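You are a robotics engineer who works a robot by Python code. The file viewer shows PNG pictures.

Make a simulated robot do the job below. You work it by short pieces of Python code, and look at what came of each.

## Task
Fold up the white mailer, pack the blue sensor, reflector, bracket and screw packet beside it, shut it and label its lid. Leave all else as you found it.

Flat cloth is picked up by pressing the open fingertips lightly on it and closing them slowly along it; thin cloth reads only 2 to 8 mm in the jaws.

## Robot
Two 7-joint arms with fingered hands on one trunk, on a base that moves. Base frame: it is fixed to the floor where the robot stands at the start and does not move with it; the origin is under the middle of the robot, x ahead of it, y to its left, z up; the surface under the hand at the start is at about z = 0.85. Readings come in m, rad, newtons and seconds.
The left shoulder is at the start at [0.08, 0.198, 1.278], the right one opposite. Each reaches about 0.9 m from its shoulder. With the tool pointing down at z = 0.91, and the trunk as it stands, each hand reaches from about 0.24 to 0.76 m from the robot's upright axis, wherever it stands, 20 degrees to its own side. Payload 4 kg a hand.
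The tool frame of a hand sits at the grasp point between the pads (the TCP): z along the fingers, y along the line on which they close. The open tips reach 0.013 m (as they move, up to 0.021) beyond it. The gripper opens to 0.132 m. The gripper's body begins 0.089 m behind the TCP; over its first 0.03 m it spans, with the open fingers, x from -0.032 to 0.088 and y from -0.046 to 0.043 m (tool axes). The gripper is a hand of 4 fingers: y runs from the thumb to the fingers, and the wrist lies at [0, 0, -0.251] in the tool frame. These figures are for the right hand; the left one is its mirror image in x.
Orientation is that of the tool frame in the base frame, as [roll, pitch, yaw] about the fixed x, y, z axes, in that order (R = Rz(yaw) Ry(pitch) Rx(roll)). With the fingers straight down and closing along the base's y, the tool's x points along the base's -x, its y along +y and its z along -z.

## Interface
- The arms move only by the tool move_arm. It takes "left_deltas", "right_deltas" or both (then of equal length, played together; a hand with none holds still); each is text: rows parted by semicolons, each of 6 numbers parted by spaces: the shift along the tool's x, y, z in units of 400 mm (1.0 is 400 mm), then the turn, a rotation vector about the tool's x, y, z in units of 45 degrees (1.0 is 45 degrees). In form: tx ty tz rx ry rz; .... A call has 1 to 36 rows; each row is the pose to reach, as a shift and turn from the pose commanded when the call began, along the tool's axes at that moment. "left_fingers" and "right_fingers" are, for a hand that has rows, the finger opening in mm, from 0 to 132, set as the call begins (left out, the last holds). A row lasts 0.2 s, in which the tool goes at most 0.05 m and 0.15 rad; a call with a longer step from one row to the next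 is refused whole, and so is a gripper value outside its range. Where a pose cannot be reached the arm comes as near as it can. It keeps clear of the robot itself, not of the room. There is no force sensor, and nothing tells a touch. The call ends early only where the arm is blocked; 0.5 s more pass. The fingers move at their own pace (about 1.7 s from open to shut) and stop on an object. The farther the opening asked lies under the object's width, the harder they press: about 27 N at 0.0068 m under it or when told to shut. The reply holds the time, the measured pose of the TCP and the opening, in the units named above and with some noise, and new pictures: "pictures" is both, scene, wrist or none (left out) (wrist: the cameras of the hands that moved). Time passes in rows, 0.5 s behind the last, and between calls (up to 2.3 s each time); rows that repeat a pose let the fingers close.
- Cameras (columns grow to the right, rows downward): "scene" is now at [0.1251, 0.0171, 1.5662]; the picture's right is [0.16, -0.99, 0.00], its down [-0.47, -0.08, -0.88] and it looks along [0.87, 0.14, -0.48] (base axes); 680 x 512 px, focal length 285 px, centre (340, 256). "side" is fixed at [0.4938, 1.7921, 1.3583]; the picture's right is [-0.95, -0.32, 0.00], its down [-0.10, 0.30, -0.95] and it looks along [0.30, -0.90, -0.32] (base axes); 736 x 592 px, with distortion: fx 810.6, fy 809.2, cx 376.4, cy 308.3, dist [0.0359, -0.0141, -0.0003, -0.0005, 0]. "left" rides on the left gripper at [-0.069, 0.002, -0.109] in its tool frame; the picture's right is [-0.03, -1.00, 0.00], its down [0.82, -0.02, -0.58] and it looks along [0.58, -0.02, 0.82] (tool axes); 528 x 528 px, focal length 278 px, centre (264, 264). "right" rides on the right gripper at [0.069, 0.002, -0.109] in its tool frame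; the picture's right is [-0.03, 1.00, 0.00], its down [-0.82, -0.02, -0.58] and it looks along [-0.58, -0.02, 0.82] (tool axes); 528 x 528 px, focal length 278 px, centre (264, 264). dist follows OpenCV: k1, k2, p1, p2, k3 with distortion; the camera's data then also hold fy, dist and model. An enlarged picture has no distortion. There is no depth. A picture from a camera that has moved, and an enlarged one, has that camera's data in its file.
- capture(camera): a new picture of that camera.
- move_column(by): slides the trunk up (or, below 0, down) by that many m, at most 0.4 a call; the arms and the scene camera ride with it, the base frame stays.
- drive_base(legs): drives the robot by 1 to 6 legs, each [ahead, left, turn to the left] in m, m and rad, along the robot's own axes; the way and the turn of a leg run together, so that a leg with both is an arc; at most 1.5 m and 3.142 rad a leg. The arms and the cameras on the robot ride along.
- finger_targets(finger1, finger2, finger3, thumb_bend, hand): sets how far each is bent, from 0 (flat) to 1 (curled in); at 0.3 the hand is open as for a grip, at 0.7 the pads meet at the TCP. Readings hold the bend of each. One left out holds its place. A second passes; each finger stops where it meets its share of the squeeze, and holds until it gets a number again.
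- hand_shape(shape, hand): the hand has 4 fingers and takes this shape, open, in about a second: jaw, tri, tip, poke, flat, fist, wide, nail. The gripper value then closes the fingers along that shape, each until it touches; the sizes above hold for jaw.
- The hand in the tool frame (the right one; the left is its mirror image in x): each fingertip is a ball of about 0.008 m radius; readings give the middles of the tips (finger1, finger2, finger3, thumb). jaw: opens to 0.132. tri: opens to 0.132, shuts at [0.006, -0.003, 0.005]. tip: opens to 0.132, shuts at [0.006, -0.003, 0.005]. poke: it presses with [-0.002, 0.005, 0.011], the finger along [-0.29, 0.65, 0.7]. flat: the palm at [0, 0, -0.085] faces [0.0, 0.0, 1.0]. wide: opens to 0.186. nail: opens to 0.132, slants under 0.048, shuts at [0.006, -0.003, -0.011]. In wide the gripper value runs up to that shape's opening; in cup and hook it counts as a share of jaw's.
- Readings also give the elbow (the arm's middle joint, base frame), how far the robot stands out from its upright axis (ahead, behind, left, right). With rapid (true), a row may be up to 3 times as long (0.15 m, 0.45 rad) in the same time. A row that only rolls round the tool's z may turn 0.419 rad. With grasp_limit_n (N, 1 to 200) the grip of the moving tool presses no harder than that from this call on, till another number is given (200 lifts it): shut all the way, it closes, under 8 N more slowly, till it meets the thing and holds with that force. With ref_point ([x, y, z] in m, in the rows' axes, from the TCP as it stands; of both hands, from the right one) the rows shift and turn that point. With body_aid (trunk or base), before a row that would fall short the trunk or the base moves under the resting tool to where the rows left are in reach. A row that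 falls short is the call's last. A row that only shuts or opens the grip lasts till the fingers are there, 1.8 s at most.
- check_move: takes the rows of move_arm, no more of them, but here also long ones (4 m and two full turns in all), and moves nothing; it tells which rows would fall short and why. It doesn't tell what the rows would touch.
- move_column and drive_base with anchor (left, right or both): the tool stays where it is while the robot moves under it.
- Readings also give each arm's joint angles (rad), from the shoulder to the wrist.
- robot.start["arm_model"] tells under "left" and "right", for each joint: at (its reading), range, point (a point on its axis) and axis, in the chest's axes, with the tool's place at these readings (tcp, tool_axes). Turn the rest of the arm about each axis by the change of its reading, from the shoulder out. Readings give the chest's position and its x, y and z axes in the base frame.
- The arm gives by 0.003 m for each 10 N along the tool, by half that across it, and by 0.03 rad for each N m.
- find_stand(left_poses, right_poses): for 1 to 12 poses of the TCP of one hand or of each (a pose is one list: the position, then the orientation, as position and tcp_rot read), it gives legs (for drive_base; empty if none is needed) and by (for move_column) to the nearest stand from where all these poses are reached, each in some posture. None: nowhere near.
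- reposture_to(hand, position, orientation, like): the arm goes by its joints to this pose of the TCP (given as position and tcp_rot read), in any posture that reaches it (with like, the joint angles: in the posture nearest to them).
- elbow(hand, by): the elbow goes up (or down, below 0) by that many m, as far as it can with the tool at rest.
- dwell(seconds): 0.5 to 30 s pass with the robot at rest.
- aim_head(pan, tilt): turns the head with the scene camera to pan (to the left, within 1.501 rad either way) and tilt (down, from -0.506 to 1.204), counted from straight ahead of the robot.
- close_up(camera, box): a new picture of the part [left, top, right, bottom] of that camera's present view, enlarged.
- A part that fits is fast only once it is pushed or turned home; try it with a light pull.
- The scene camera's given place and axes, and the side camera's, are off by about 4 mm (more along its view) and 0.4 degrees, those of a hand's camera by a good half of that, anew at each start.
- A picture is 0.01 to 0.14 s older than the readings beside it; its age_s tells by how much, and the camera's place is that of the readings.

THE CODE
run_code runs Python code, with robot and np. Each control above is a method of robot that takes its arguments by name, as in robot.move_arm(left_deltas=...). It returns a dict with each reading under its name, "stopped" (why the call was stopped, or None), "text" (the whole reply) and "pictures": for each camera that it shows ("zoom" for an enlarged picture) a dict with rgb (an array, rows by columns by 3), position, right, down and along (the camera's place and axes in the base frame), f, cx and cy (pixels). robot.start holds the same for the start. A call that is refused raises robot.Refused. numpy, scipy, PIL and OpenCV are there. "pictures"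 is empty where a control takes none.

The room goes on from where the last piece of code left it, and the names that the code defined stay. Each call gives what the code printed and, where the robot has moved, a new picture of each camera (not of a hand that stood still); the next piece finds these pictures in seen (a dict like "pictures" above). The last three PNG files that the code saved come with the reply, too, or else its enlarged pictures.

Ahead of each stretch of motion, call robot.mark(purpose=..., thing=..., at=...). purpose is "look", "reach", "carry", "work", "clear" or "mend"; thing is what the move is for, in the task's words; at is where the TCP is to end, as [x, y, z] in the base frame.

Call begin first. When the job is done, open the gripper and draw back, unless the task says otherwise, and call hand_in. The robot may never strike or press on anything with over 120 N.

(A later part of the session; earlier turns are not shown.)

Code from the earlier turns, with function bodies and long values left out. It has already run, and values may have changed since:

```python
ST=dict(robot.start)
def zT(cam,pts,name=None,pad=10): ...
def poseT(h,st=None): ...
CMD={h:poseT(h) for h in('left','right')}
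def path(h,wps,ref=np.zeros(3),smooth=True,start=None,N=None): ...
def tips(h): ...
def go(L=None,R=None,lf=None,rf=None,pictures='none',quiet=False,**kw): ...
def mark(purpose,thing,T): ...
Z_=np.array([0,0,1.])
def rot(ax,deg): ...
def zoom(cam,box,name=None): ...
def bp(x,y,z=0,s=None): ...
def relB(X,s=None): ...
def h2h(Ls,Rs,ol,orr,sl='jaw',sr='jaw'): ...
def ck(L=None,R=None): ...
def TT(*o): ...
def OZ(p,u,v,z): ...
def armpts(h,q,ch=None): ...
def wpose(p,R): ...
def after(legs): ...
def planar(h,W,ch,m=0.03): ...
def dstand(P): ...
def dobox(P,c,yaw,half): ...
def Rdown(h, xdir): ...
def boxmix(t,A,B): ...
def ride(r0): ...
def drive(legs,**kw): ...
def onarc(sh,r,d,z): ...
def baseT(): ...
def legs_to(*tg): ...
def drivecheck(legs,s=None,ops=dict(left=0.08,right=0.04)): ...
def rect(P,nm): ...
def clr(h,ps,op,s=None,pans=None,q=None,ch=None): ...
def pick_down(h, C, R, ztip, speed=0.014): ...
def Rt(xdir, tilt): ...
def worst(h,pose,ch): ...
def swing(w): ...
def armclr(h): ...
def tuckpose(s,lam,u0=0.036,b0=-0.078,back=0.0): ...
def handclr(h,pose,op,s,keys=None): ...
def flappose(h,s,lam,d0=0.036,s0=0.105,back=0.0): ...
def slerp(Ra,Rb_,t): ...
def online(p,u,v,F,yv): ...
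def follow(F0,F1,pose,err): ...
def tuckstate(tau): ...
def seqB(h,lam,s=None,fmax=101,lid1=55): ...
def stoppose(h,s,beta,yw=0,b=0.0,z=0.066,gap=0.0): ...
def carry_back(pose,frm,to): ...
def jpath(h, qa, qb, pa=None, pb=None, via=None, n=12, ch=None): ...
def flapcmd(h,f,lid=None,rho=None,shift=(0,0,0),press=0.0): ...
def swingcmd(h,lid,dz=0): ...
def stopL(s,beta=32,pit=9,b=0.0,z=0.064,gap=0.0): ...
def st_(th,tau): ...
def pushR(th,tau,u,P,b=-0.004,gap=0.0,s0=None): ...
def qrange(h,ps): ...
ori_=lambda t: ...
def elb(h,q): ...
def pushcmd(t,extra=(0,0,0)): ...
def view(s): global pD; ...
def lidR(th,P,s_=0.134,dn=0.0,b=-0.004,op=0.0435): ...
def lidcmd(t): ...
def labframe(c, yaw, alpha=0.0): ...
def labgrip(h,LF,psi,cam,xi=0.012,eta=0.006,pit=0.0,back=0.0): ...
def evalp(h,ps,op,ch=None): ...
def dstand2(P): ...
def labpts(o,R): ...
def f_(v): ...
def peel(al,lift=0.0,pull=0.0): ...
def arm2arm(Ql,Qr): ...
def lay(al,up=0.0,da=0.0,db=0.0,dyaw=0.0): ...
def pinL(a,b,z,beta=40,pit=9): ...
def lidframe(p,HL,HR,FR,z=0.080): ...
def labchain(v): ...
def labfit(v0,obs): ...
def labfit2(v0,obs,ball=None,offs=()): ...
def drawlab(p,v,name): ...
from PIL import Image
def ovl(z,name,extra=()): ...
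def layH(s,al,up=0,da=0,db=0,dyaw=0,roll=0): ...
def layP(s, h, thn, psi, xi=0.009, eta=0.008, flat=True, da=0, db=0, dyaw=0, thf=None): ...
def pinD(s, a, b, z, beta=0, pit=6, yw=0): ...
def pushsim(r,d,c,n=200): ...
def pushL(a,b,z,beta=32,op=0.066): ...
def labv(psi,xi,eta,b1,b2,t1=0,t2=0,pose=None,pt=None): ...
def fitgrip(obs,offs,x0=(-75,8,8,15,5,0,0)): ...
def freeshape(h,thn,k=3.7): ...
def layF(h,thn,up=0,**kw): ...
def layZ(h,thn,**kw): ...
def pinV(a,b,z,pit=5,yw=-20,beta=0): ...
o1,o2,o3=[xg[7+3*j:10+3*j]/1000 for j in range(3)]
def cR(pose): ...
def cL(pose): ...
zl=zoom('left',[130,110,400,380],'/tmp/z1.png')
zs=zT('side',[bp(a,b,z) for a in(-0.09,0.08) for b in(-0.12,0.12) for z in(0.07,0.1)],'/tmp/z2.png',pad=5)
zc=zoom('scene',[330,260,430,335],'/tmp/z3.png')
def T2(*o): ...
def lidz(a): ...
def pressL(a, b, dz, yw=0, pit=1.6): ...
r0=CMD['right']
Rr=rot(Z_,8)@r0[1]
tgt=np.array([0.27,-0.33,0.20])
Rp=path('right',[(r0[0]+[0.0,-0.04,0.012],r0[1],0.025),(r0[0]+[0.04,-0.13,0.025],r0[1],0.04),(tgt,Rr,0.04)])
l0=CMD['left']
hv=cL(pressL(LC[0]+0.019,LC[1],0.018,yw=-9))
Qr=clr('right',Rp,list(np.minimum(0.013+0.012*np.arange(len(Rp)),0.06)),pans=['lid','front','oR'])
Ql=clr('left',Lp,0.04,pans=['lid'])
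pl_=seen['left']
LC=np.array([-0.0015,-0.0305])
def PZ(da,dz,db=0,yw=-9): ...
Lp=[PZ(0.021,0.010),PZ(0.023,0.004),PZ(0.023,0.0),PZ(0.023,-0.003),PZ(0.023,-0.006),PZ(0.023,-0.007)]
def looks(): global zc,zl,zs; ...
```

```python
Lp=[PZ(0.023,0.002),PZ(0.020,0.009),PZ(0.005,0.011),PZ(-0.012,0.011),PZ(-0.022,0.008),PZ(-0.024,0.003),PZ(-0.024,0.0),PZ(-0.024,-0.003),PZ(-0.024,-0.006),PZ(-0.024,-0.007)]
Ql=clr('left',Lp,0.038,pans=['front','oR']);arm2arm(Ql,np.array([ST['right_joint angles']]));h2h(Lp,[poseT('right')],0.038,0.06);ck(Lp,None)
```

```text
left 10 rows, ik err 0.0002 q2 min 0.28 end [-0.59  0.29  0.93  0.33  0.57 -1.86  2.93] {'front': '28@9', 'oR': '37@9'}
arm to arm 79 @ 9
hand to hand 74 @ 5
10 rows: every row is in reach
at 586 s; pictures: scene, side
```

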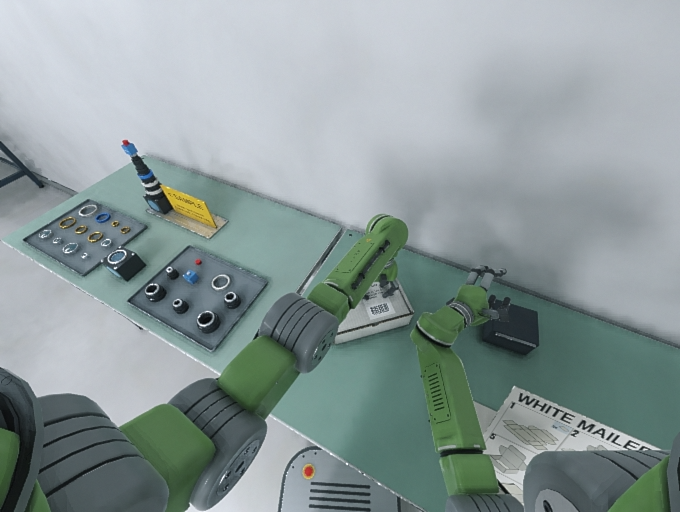

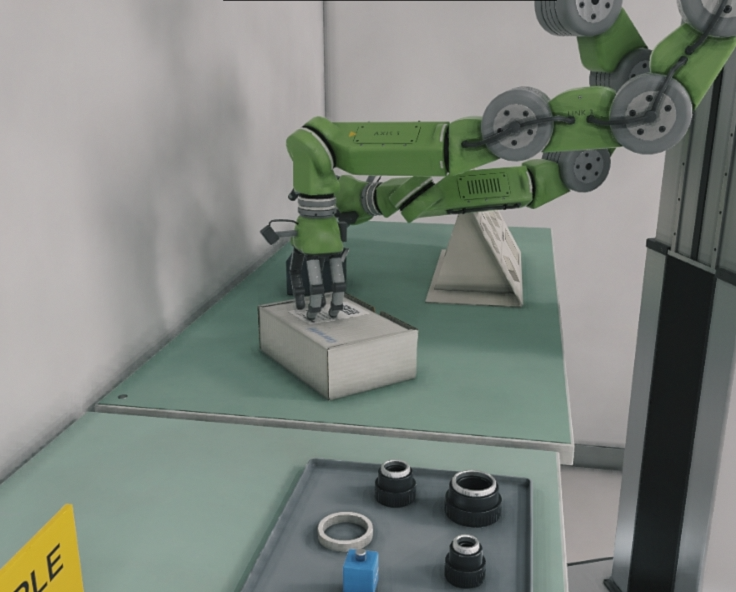

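```python
mark('work','label',Lp[-1][0])
r=go(Lp,None);print([relB(t).round(4) for t in tips('left')]);looks()
```

```text
TEXT ["left joints allow a turn about the tool's z of: [6.109, 0.0]"]
left at [ 0.1534 -0.0738  0.0926] err mm [-3.0289 -0.7456  8.7234] rot err [-0.0007 -0.0022 -0.0039] open 0.0396 
 q [-0.604, 0.251, 1.0, 0.321, 0.579, -1.885, 2.955] elbow [-0.1509 -0.0185  0.3783] 
 tips tool [[-0.0182, 0.0278, 0.0054], [0.0179, 0.0285, 0.0051], [0.0177, -0.027, 0.0055], [-0.0183, -0.0264, 0.0049]] 
 tips T [[153.4, -40.5, 87.8], [122.9, -59.8, 87.1], [153.6, -106.0, 86.5], [183.3, -85.7, 88.2]]
[array([-0.0022, -0.0065,  0.0878]), array([-0.0377,  0.    ,  0.0871]), array([-0.0464, -0.0548,  0.0865]), array([-0.0108, -0.06  ,  0.0882])]
at 588 s; pictures: scene, left, side, z1.png, z2.png, z3.png
```

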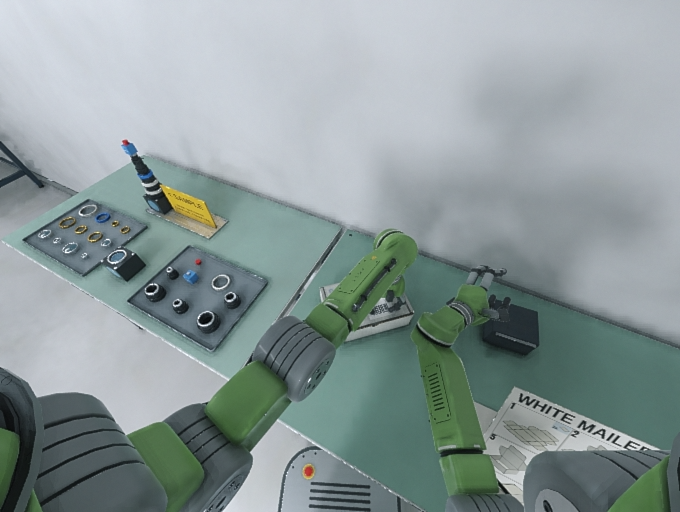

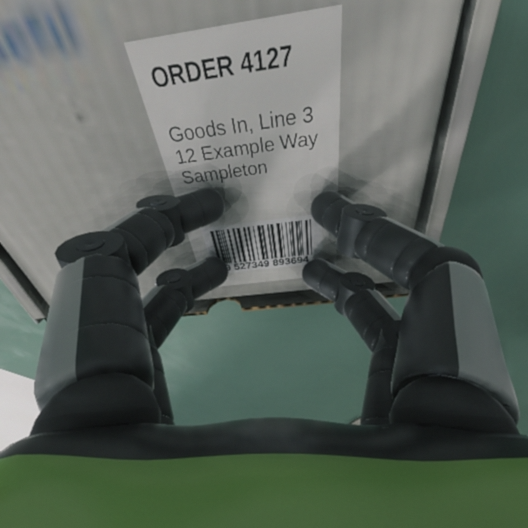

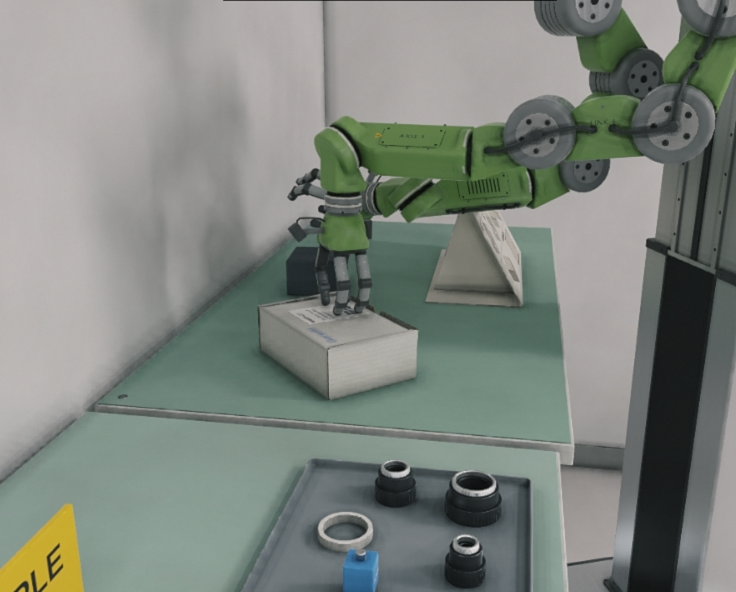

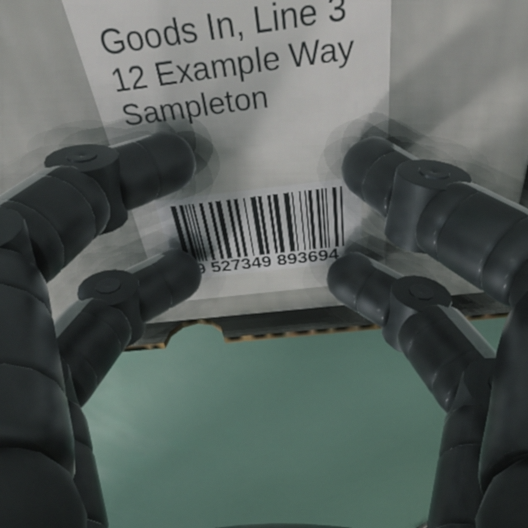

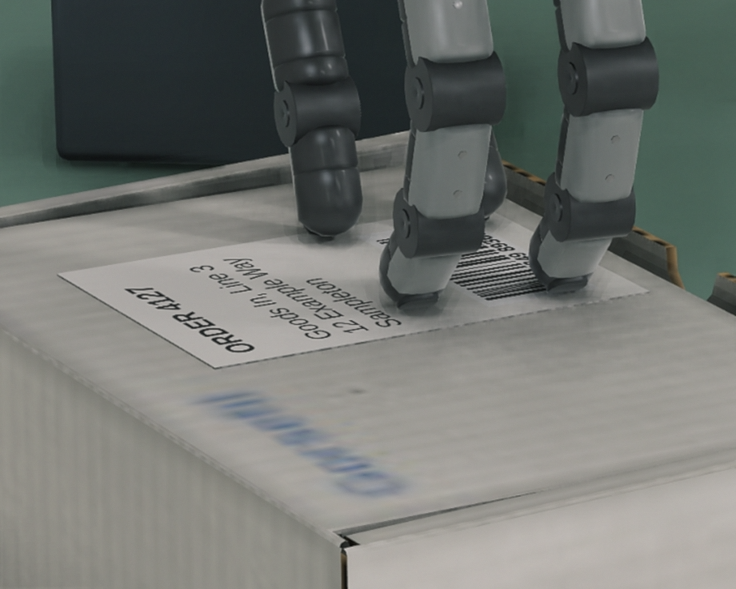

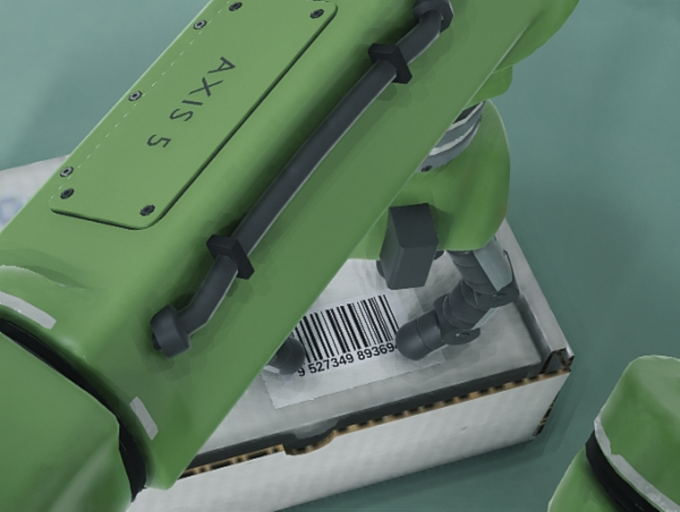

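```python
mark('work','label',PZ(0.023,-0.006)[0])
go([PZ(-0.024,0.002),PZ(-0.024,0.011,yw=-10)],None,quiet=True)
Lp=[PZ(-0.024,0.011,yw=-11),PZ(-0.024,0.009,yw=-11),PZ(-0.024,0.006,yw=-11),PZ(-0.024,0.002,yw=-11),PZ(-0.024,-0.002,yw=-11),PZ(-0.024,-0.005,yw=-11),PZ(-0.024,-0.006,yw=-11),PZ(-0.024,-0.006,yw=-11),
    PZ(-0.024,0.002,yw=-11),PZ(-0.021,0.009,yw=-11),PZ(-0.006,0.011,yw=-11),PZ(0.011,0.011,yw=-11),PZ(0.021,0.008,yw=-11),PZ(0.023,0.003,yw=-11),PZ(0.023,-0.001,yw=-11),PZ(0.023,-0.004,yw=-11),PZ(0.023,-0.006,yw=-11)]
r=go(Lp,None,lf=8);print([relB(t).round(4) for t in tips('left')]);looks()
```

```text
TEXT ["left joints allow a turn about the tool's z of: [6.109, 0.0]"]
TEXT ["left joints allow a turn about the tool's z of: [5.934, -0.175]"]
left at [ 0.189  -0.0448  0.0935] err mm [-1.999  -3.4871  7.3544] rot err [ 0.0016 -0.0021 -0.0039] open 0.0095 
 q [-0.534, 0.449, 0.824, 0.255, 0.55, -1.824, 2.824] elbow [-0.1165 -0.0099  0.3933] 
 tips tool [[-0.0175, 0.0122, 0.0046], [0.0181, 0.0123, 0.0047], [0.0179, -0.0121, 0.005], [-0.0184, -0.0117, 0.0049]] 
 tips T [[197.7, -25.2, 89.5], [167.3, -43.6, 88.3], [180.2, -64.3, 87.9], [210.9, -45.1, 89.1]]
[array([ 0.0408, -0.0251,  0.0895]), array([ 0.0059, -0.0181,  0.0883]), array([ 0.0014, -0.0421,  0.0879]), array([ 0.0371, -0.0487,  0.0891])]
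at 593 s; pictures: scene, left, side, z1.png, z2.png, z3.png
```

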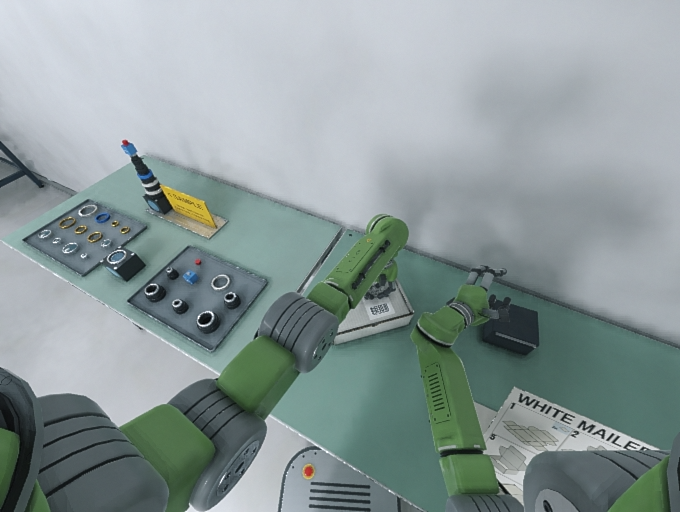

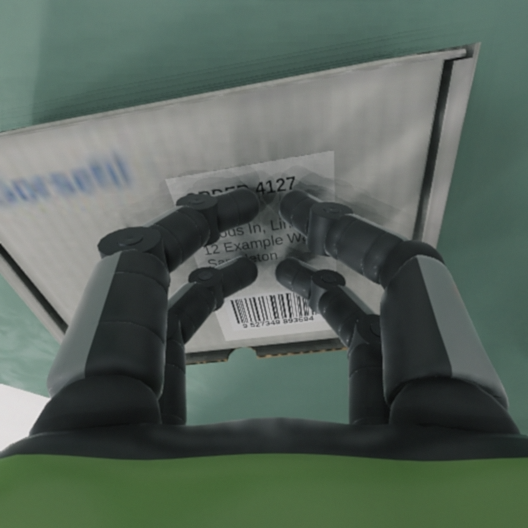

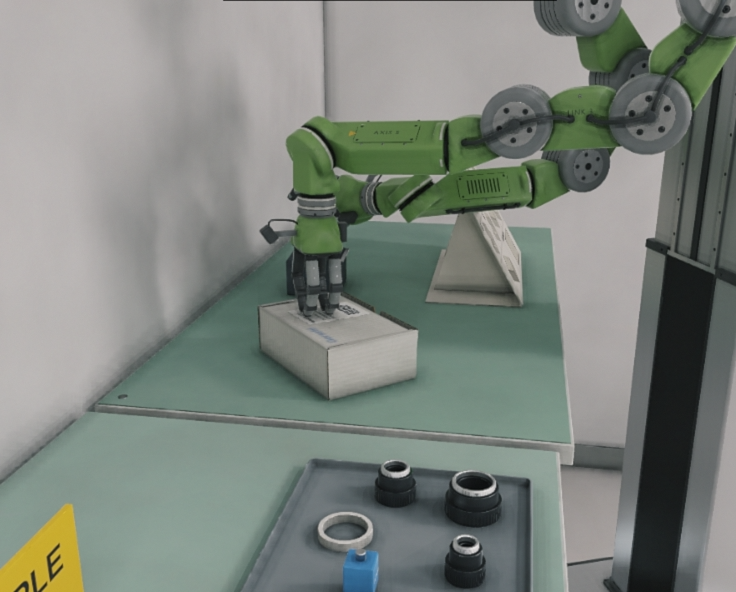

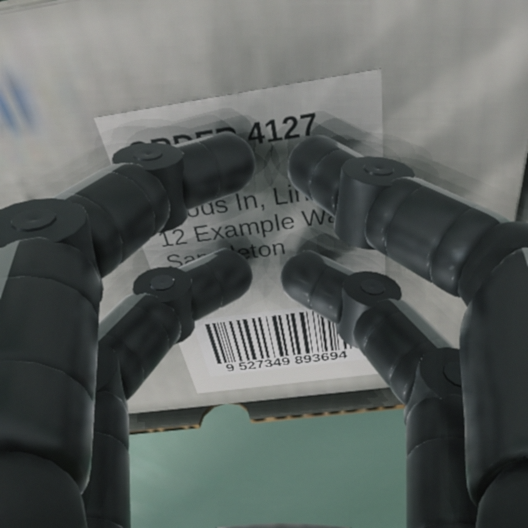

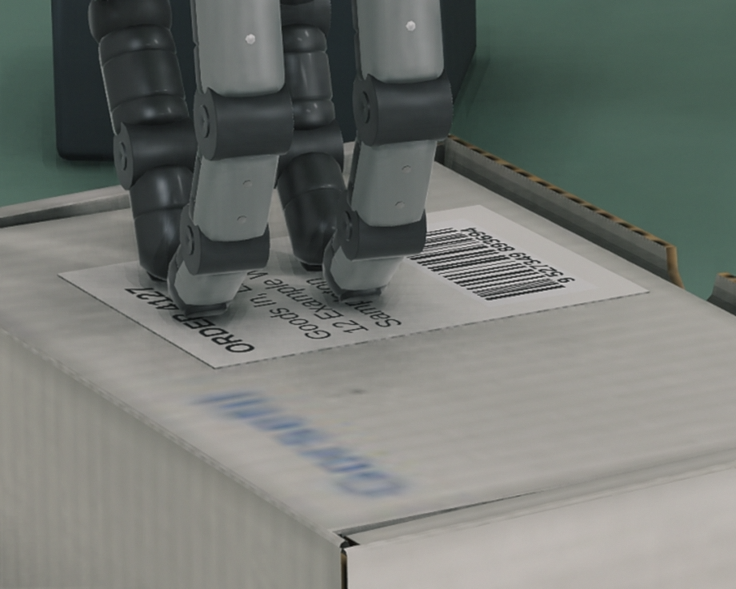

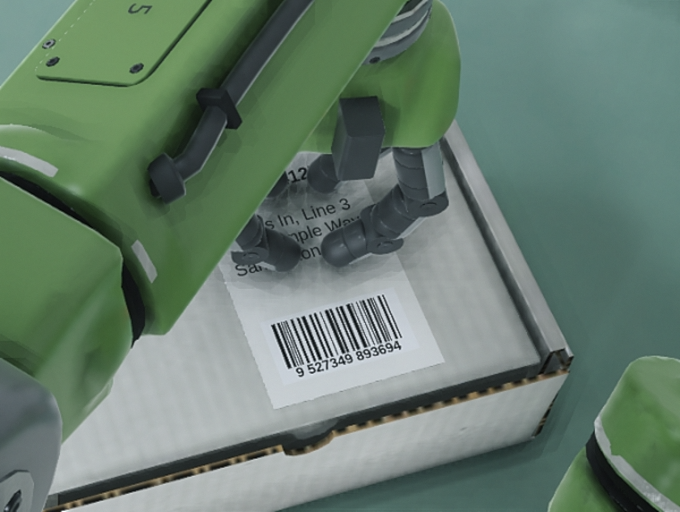

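```python
l0=CMD['left'];tgt=np.array([0.10,0.19,0.20])
La=[(l0[0]+[0,0,0.010],l0[1]),(l0[0]+[0,0,0.028],l0[1])]
Lb=path('left',[(l0[0]+[-0.01,0.03,0.06],l0[1],0.03),(tgt,l0[1],0.04)],start=La[-1])
Ql=clr('left',La+Lb,[0.008]*2+list(np.minimum(0.008+0.015*np.arange(1,len(Lb)+1),0.07)),pans=['lid']);arm2arm(Ql,np.array([ST['right_joint angles']]));print(Ql[:,:7].max(0).round(2),Ql[:,:7].min(0).round(2))
mark('clear','label',tgt)
go(La,None,quiet=True);r=go(Lb,None,lf=70)
zs=zT('side',[bp(a,b,z) for a in(-0.09,0.09) for b in(-0.125,0.125) for z in(0.0,0.09)],'/tmp/z2.png',pad=6)
zc=zoom('scene',[310,255,430,345],'/tmp/z3.png')
zg=zT('side',[bp(a,b,z) for a in(-0.068,0.065) for b in(-0.075,0.02) for z in(0.072,0.085)],'/tmp/z1.png',pad=2)
```

```text
left 10 rows, ik err 0.0 q2 min 0.06 end [-0.05  0.06  1.4   0.36  0.8  -2.25  2.58] {'lid': '3@0'}
arm to arm 113 @ 0
[-0.05  0.47  1.4   0.36  0.8  -1.82  2.84] [-0.52  0.06  0.8   0.24  0.55 -2.25  2.58]
TEXT ["left joints allow a turn about the tool's z of: [5.934, -0.175]"]
TEXT ["left joints allow a turn about the tool's z of: [5.934, -0.524]"]
left at [0.098  0.1905 0.2022] err mm [-1.9624  0.5465  2.2   ] rot err [-0.002  -0.0019 -0.003 ] open 0.0694 
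 q [-0.058, 0.024, 1.484, 0.297, 0.78, -2.222, 2.56] elbow [-0.1971  0.081   0.419 ] 
 tips tool [[-0.0177, 0.0435, 0.0049], [0.0176, 0.0436, 0.0047], [0.0183, -0.0427, 0.0047], [-0.0187, -0.0429, 0.0047]] 
 tips T [[90.6, 237.0, 197.9], [60.4, 218.7, 197.1], [104.8, 144.7, 196.9], [136.5, 163.8, 197.9]]
at 597 s; pictures: scene, left, side, z2.png, z3.png, z1.png
```

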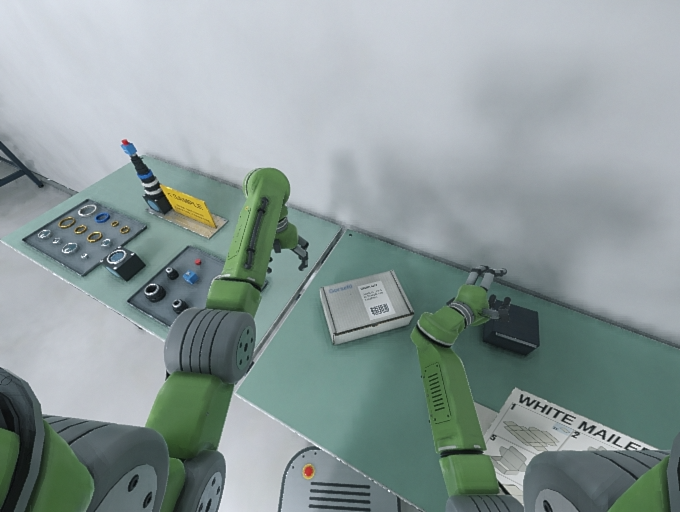

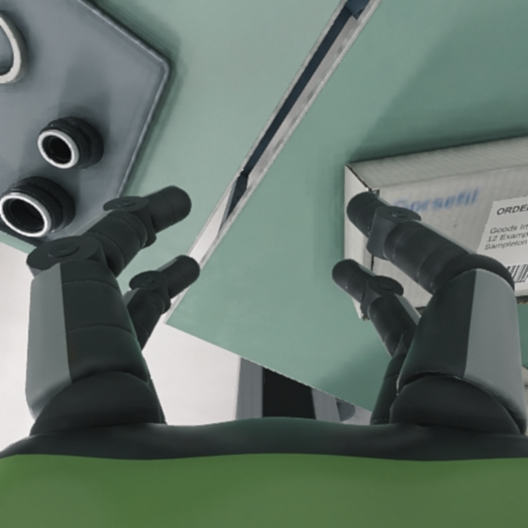

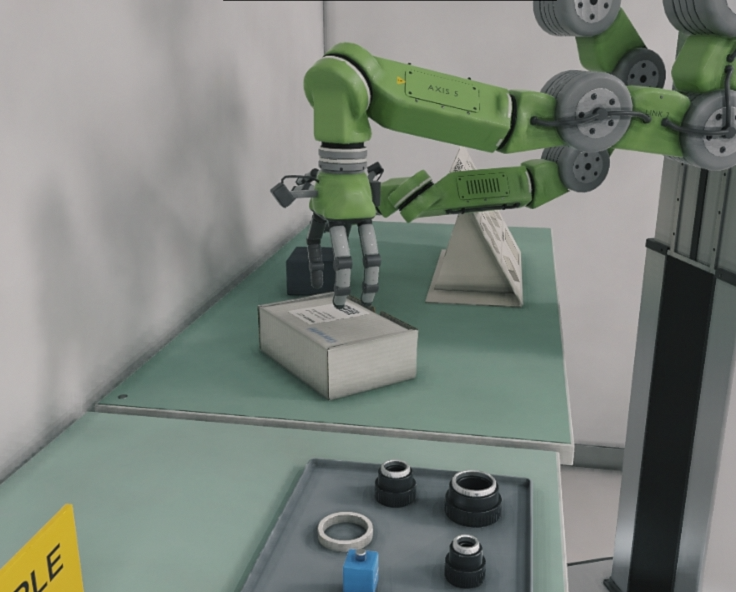

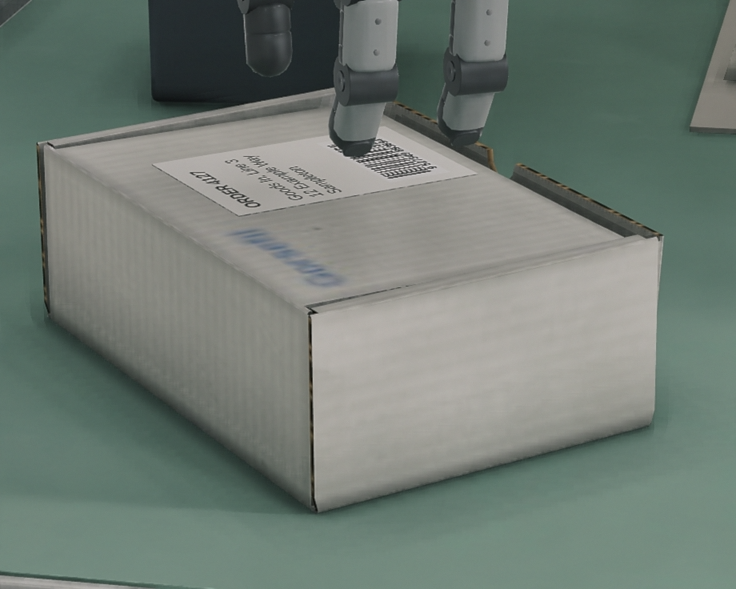

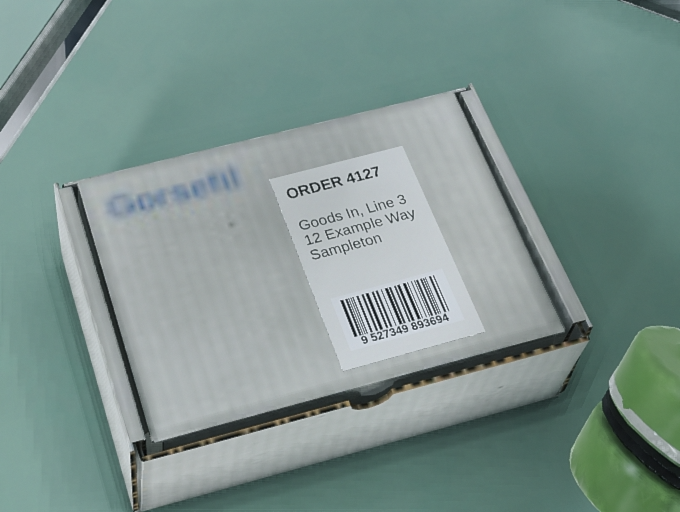

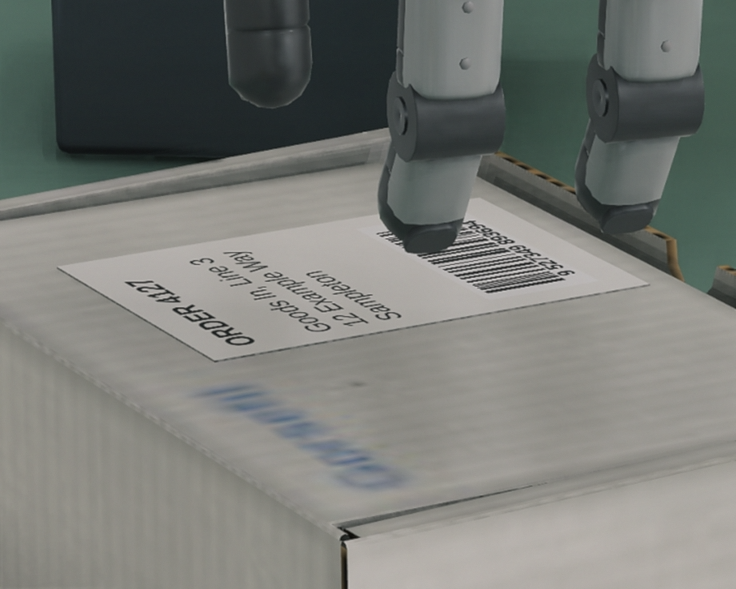

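```python
s0=robot.start['pictures'].get('side');s1=robot.capture(camera='side')['pictures']['side']
Image.fromarray(np.hstack([s0['rgb'],s1['rgb']])).save('/tmp/z1.png')
zsheet=zoom('scene',[455,375,680,512],'/tmp/z2.png')
ztray=zoom('scene',[10,130,290,360],'/tmp/z3.png')
fS=lidframe(zc,(77,184),(454,93),(566,332),z=0.079)
print({k:fS(OZ(zc,*v,0.079)).tolist() for k,v in dict(FL=(269,180),FR=(402,146),NL=(342,371),NR=(485,331)).items()})
```

```text
lid width 0.2159 depth 0.1516 yaw 41.92 centre [ 0.1524 -0.0278  0.079 ]
{'FL': [0.0486, 0.0087, 0.079], 'FR': [0.0493, -0.0675, 0.079], 'NL': [-0.0664, 0.0086, 0.079], 'NR': [-0.0656, -0.0675, 0.079]}
at 597 s; pictures: z1.png, z2.png, z3.png
```

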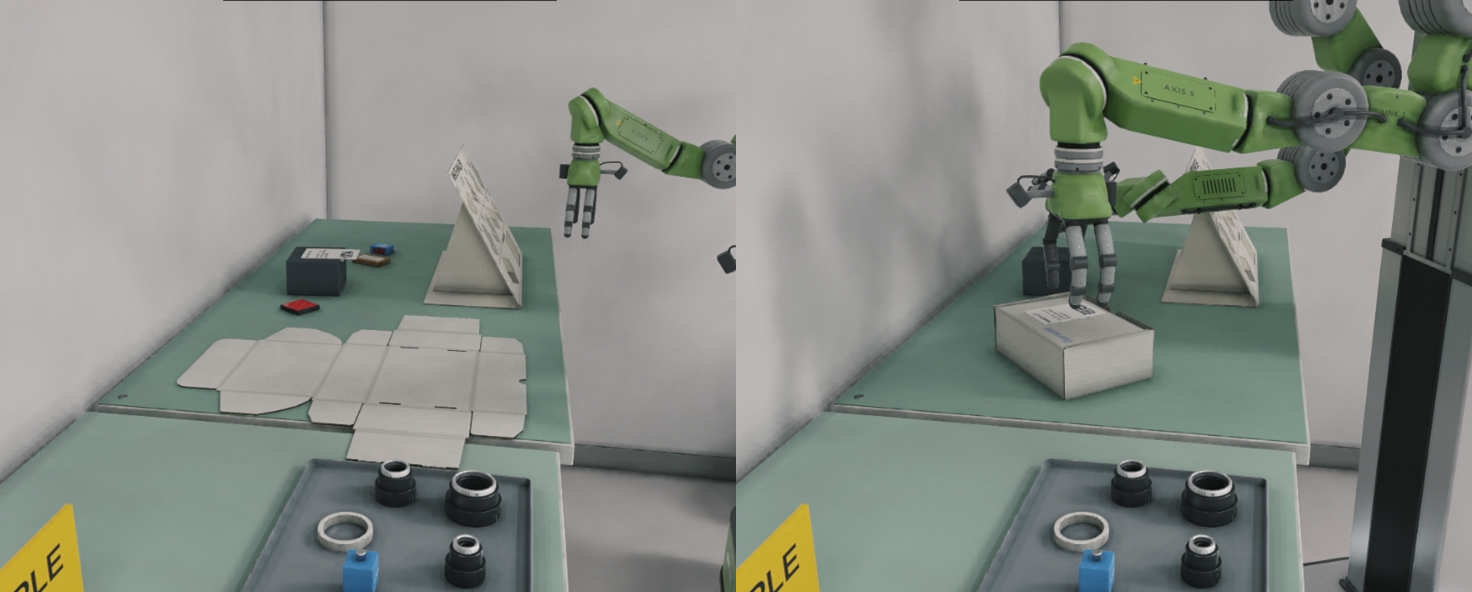

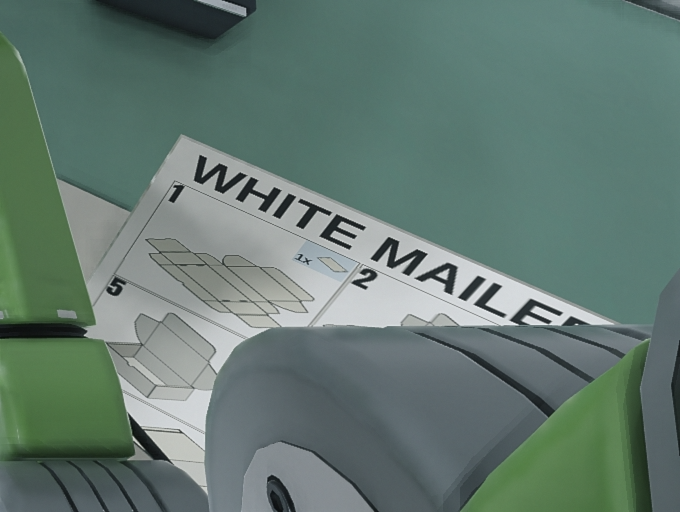

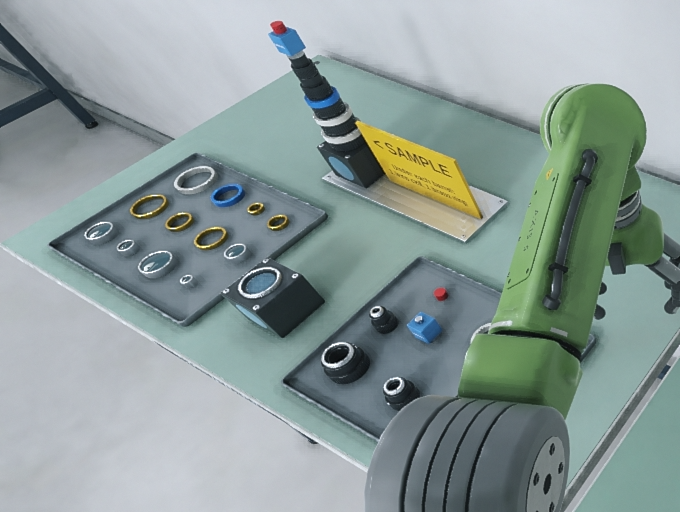

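Request:
hand_in()

```text
Handed in.
```

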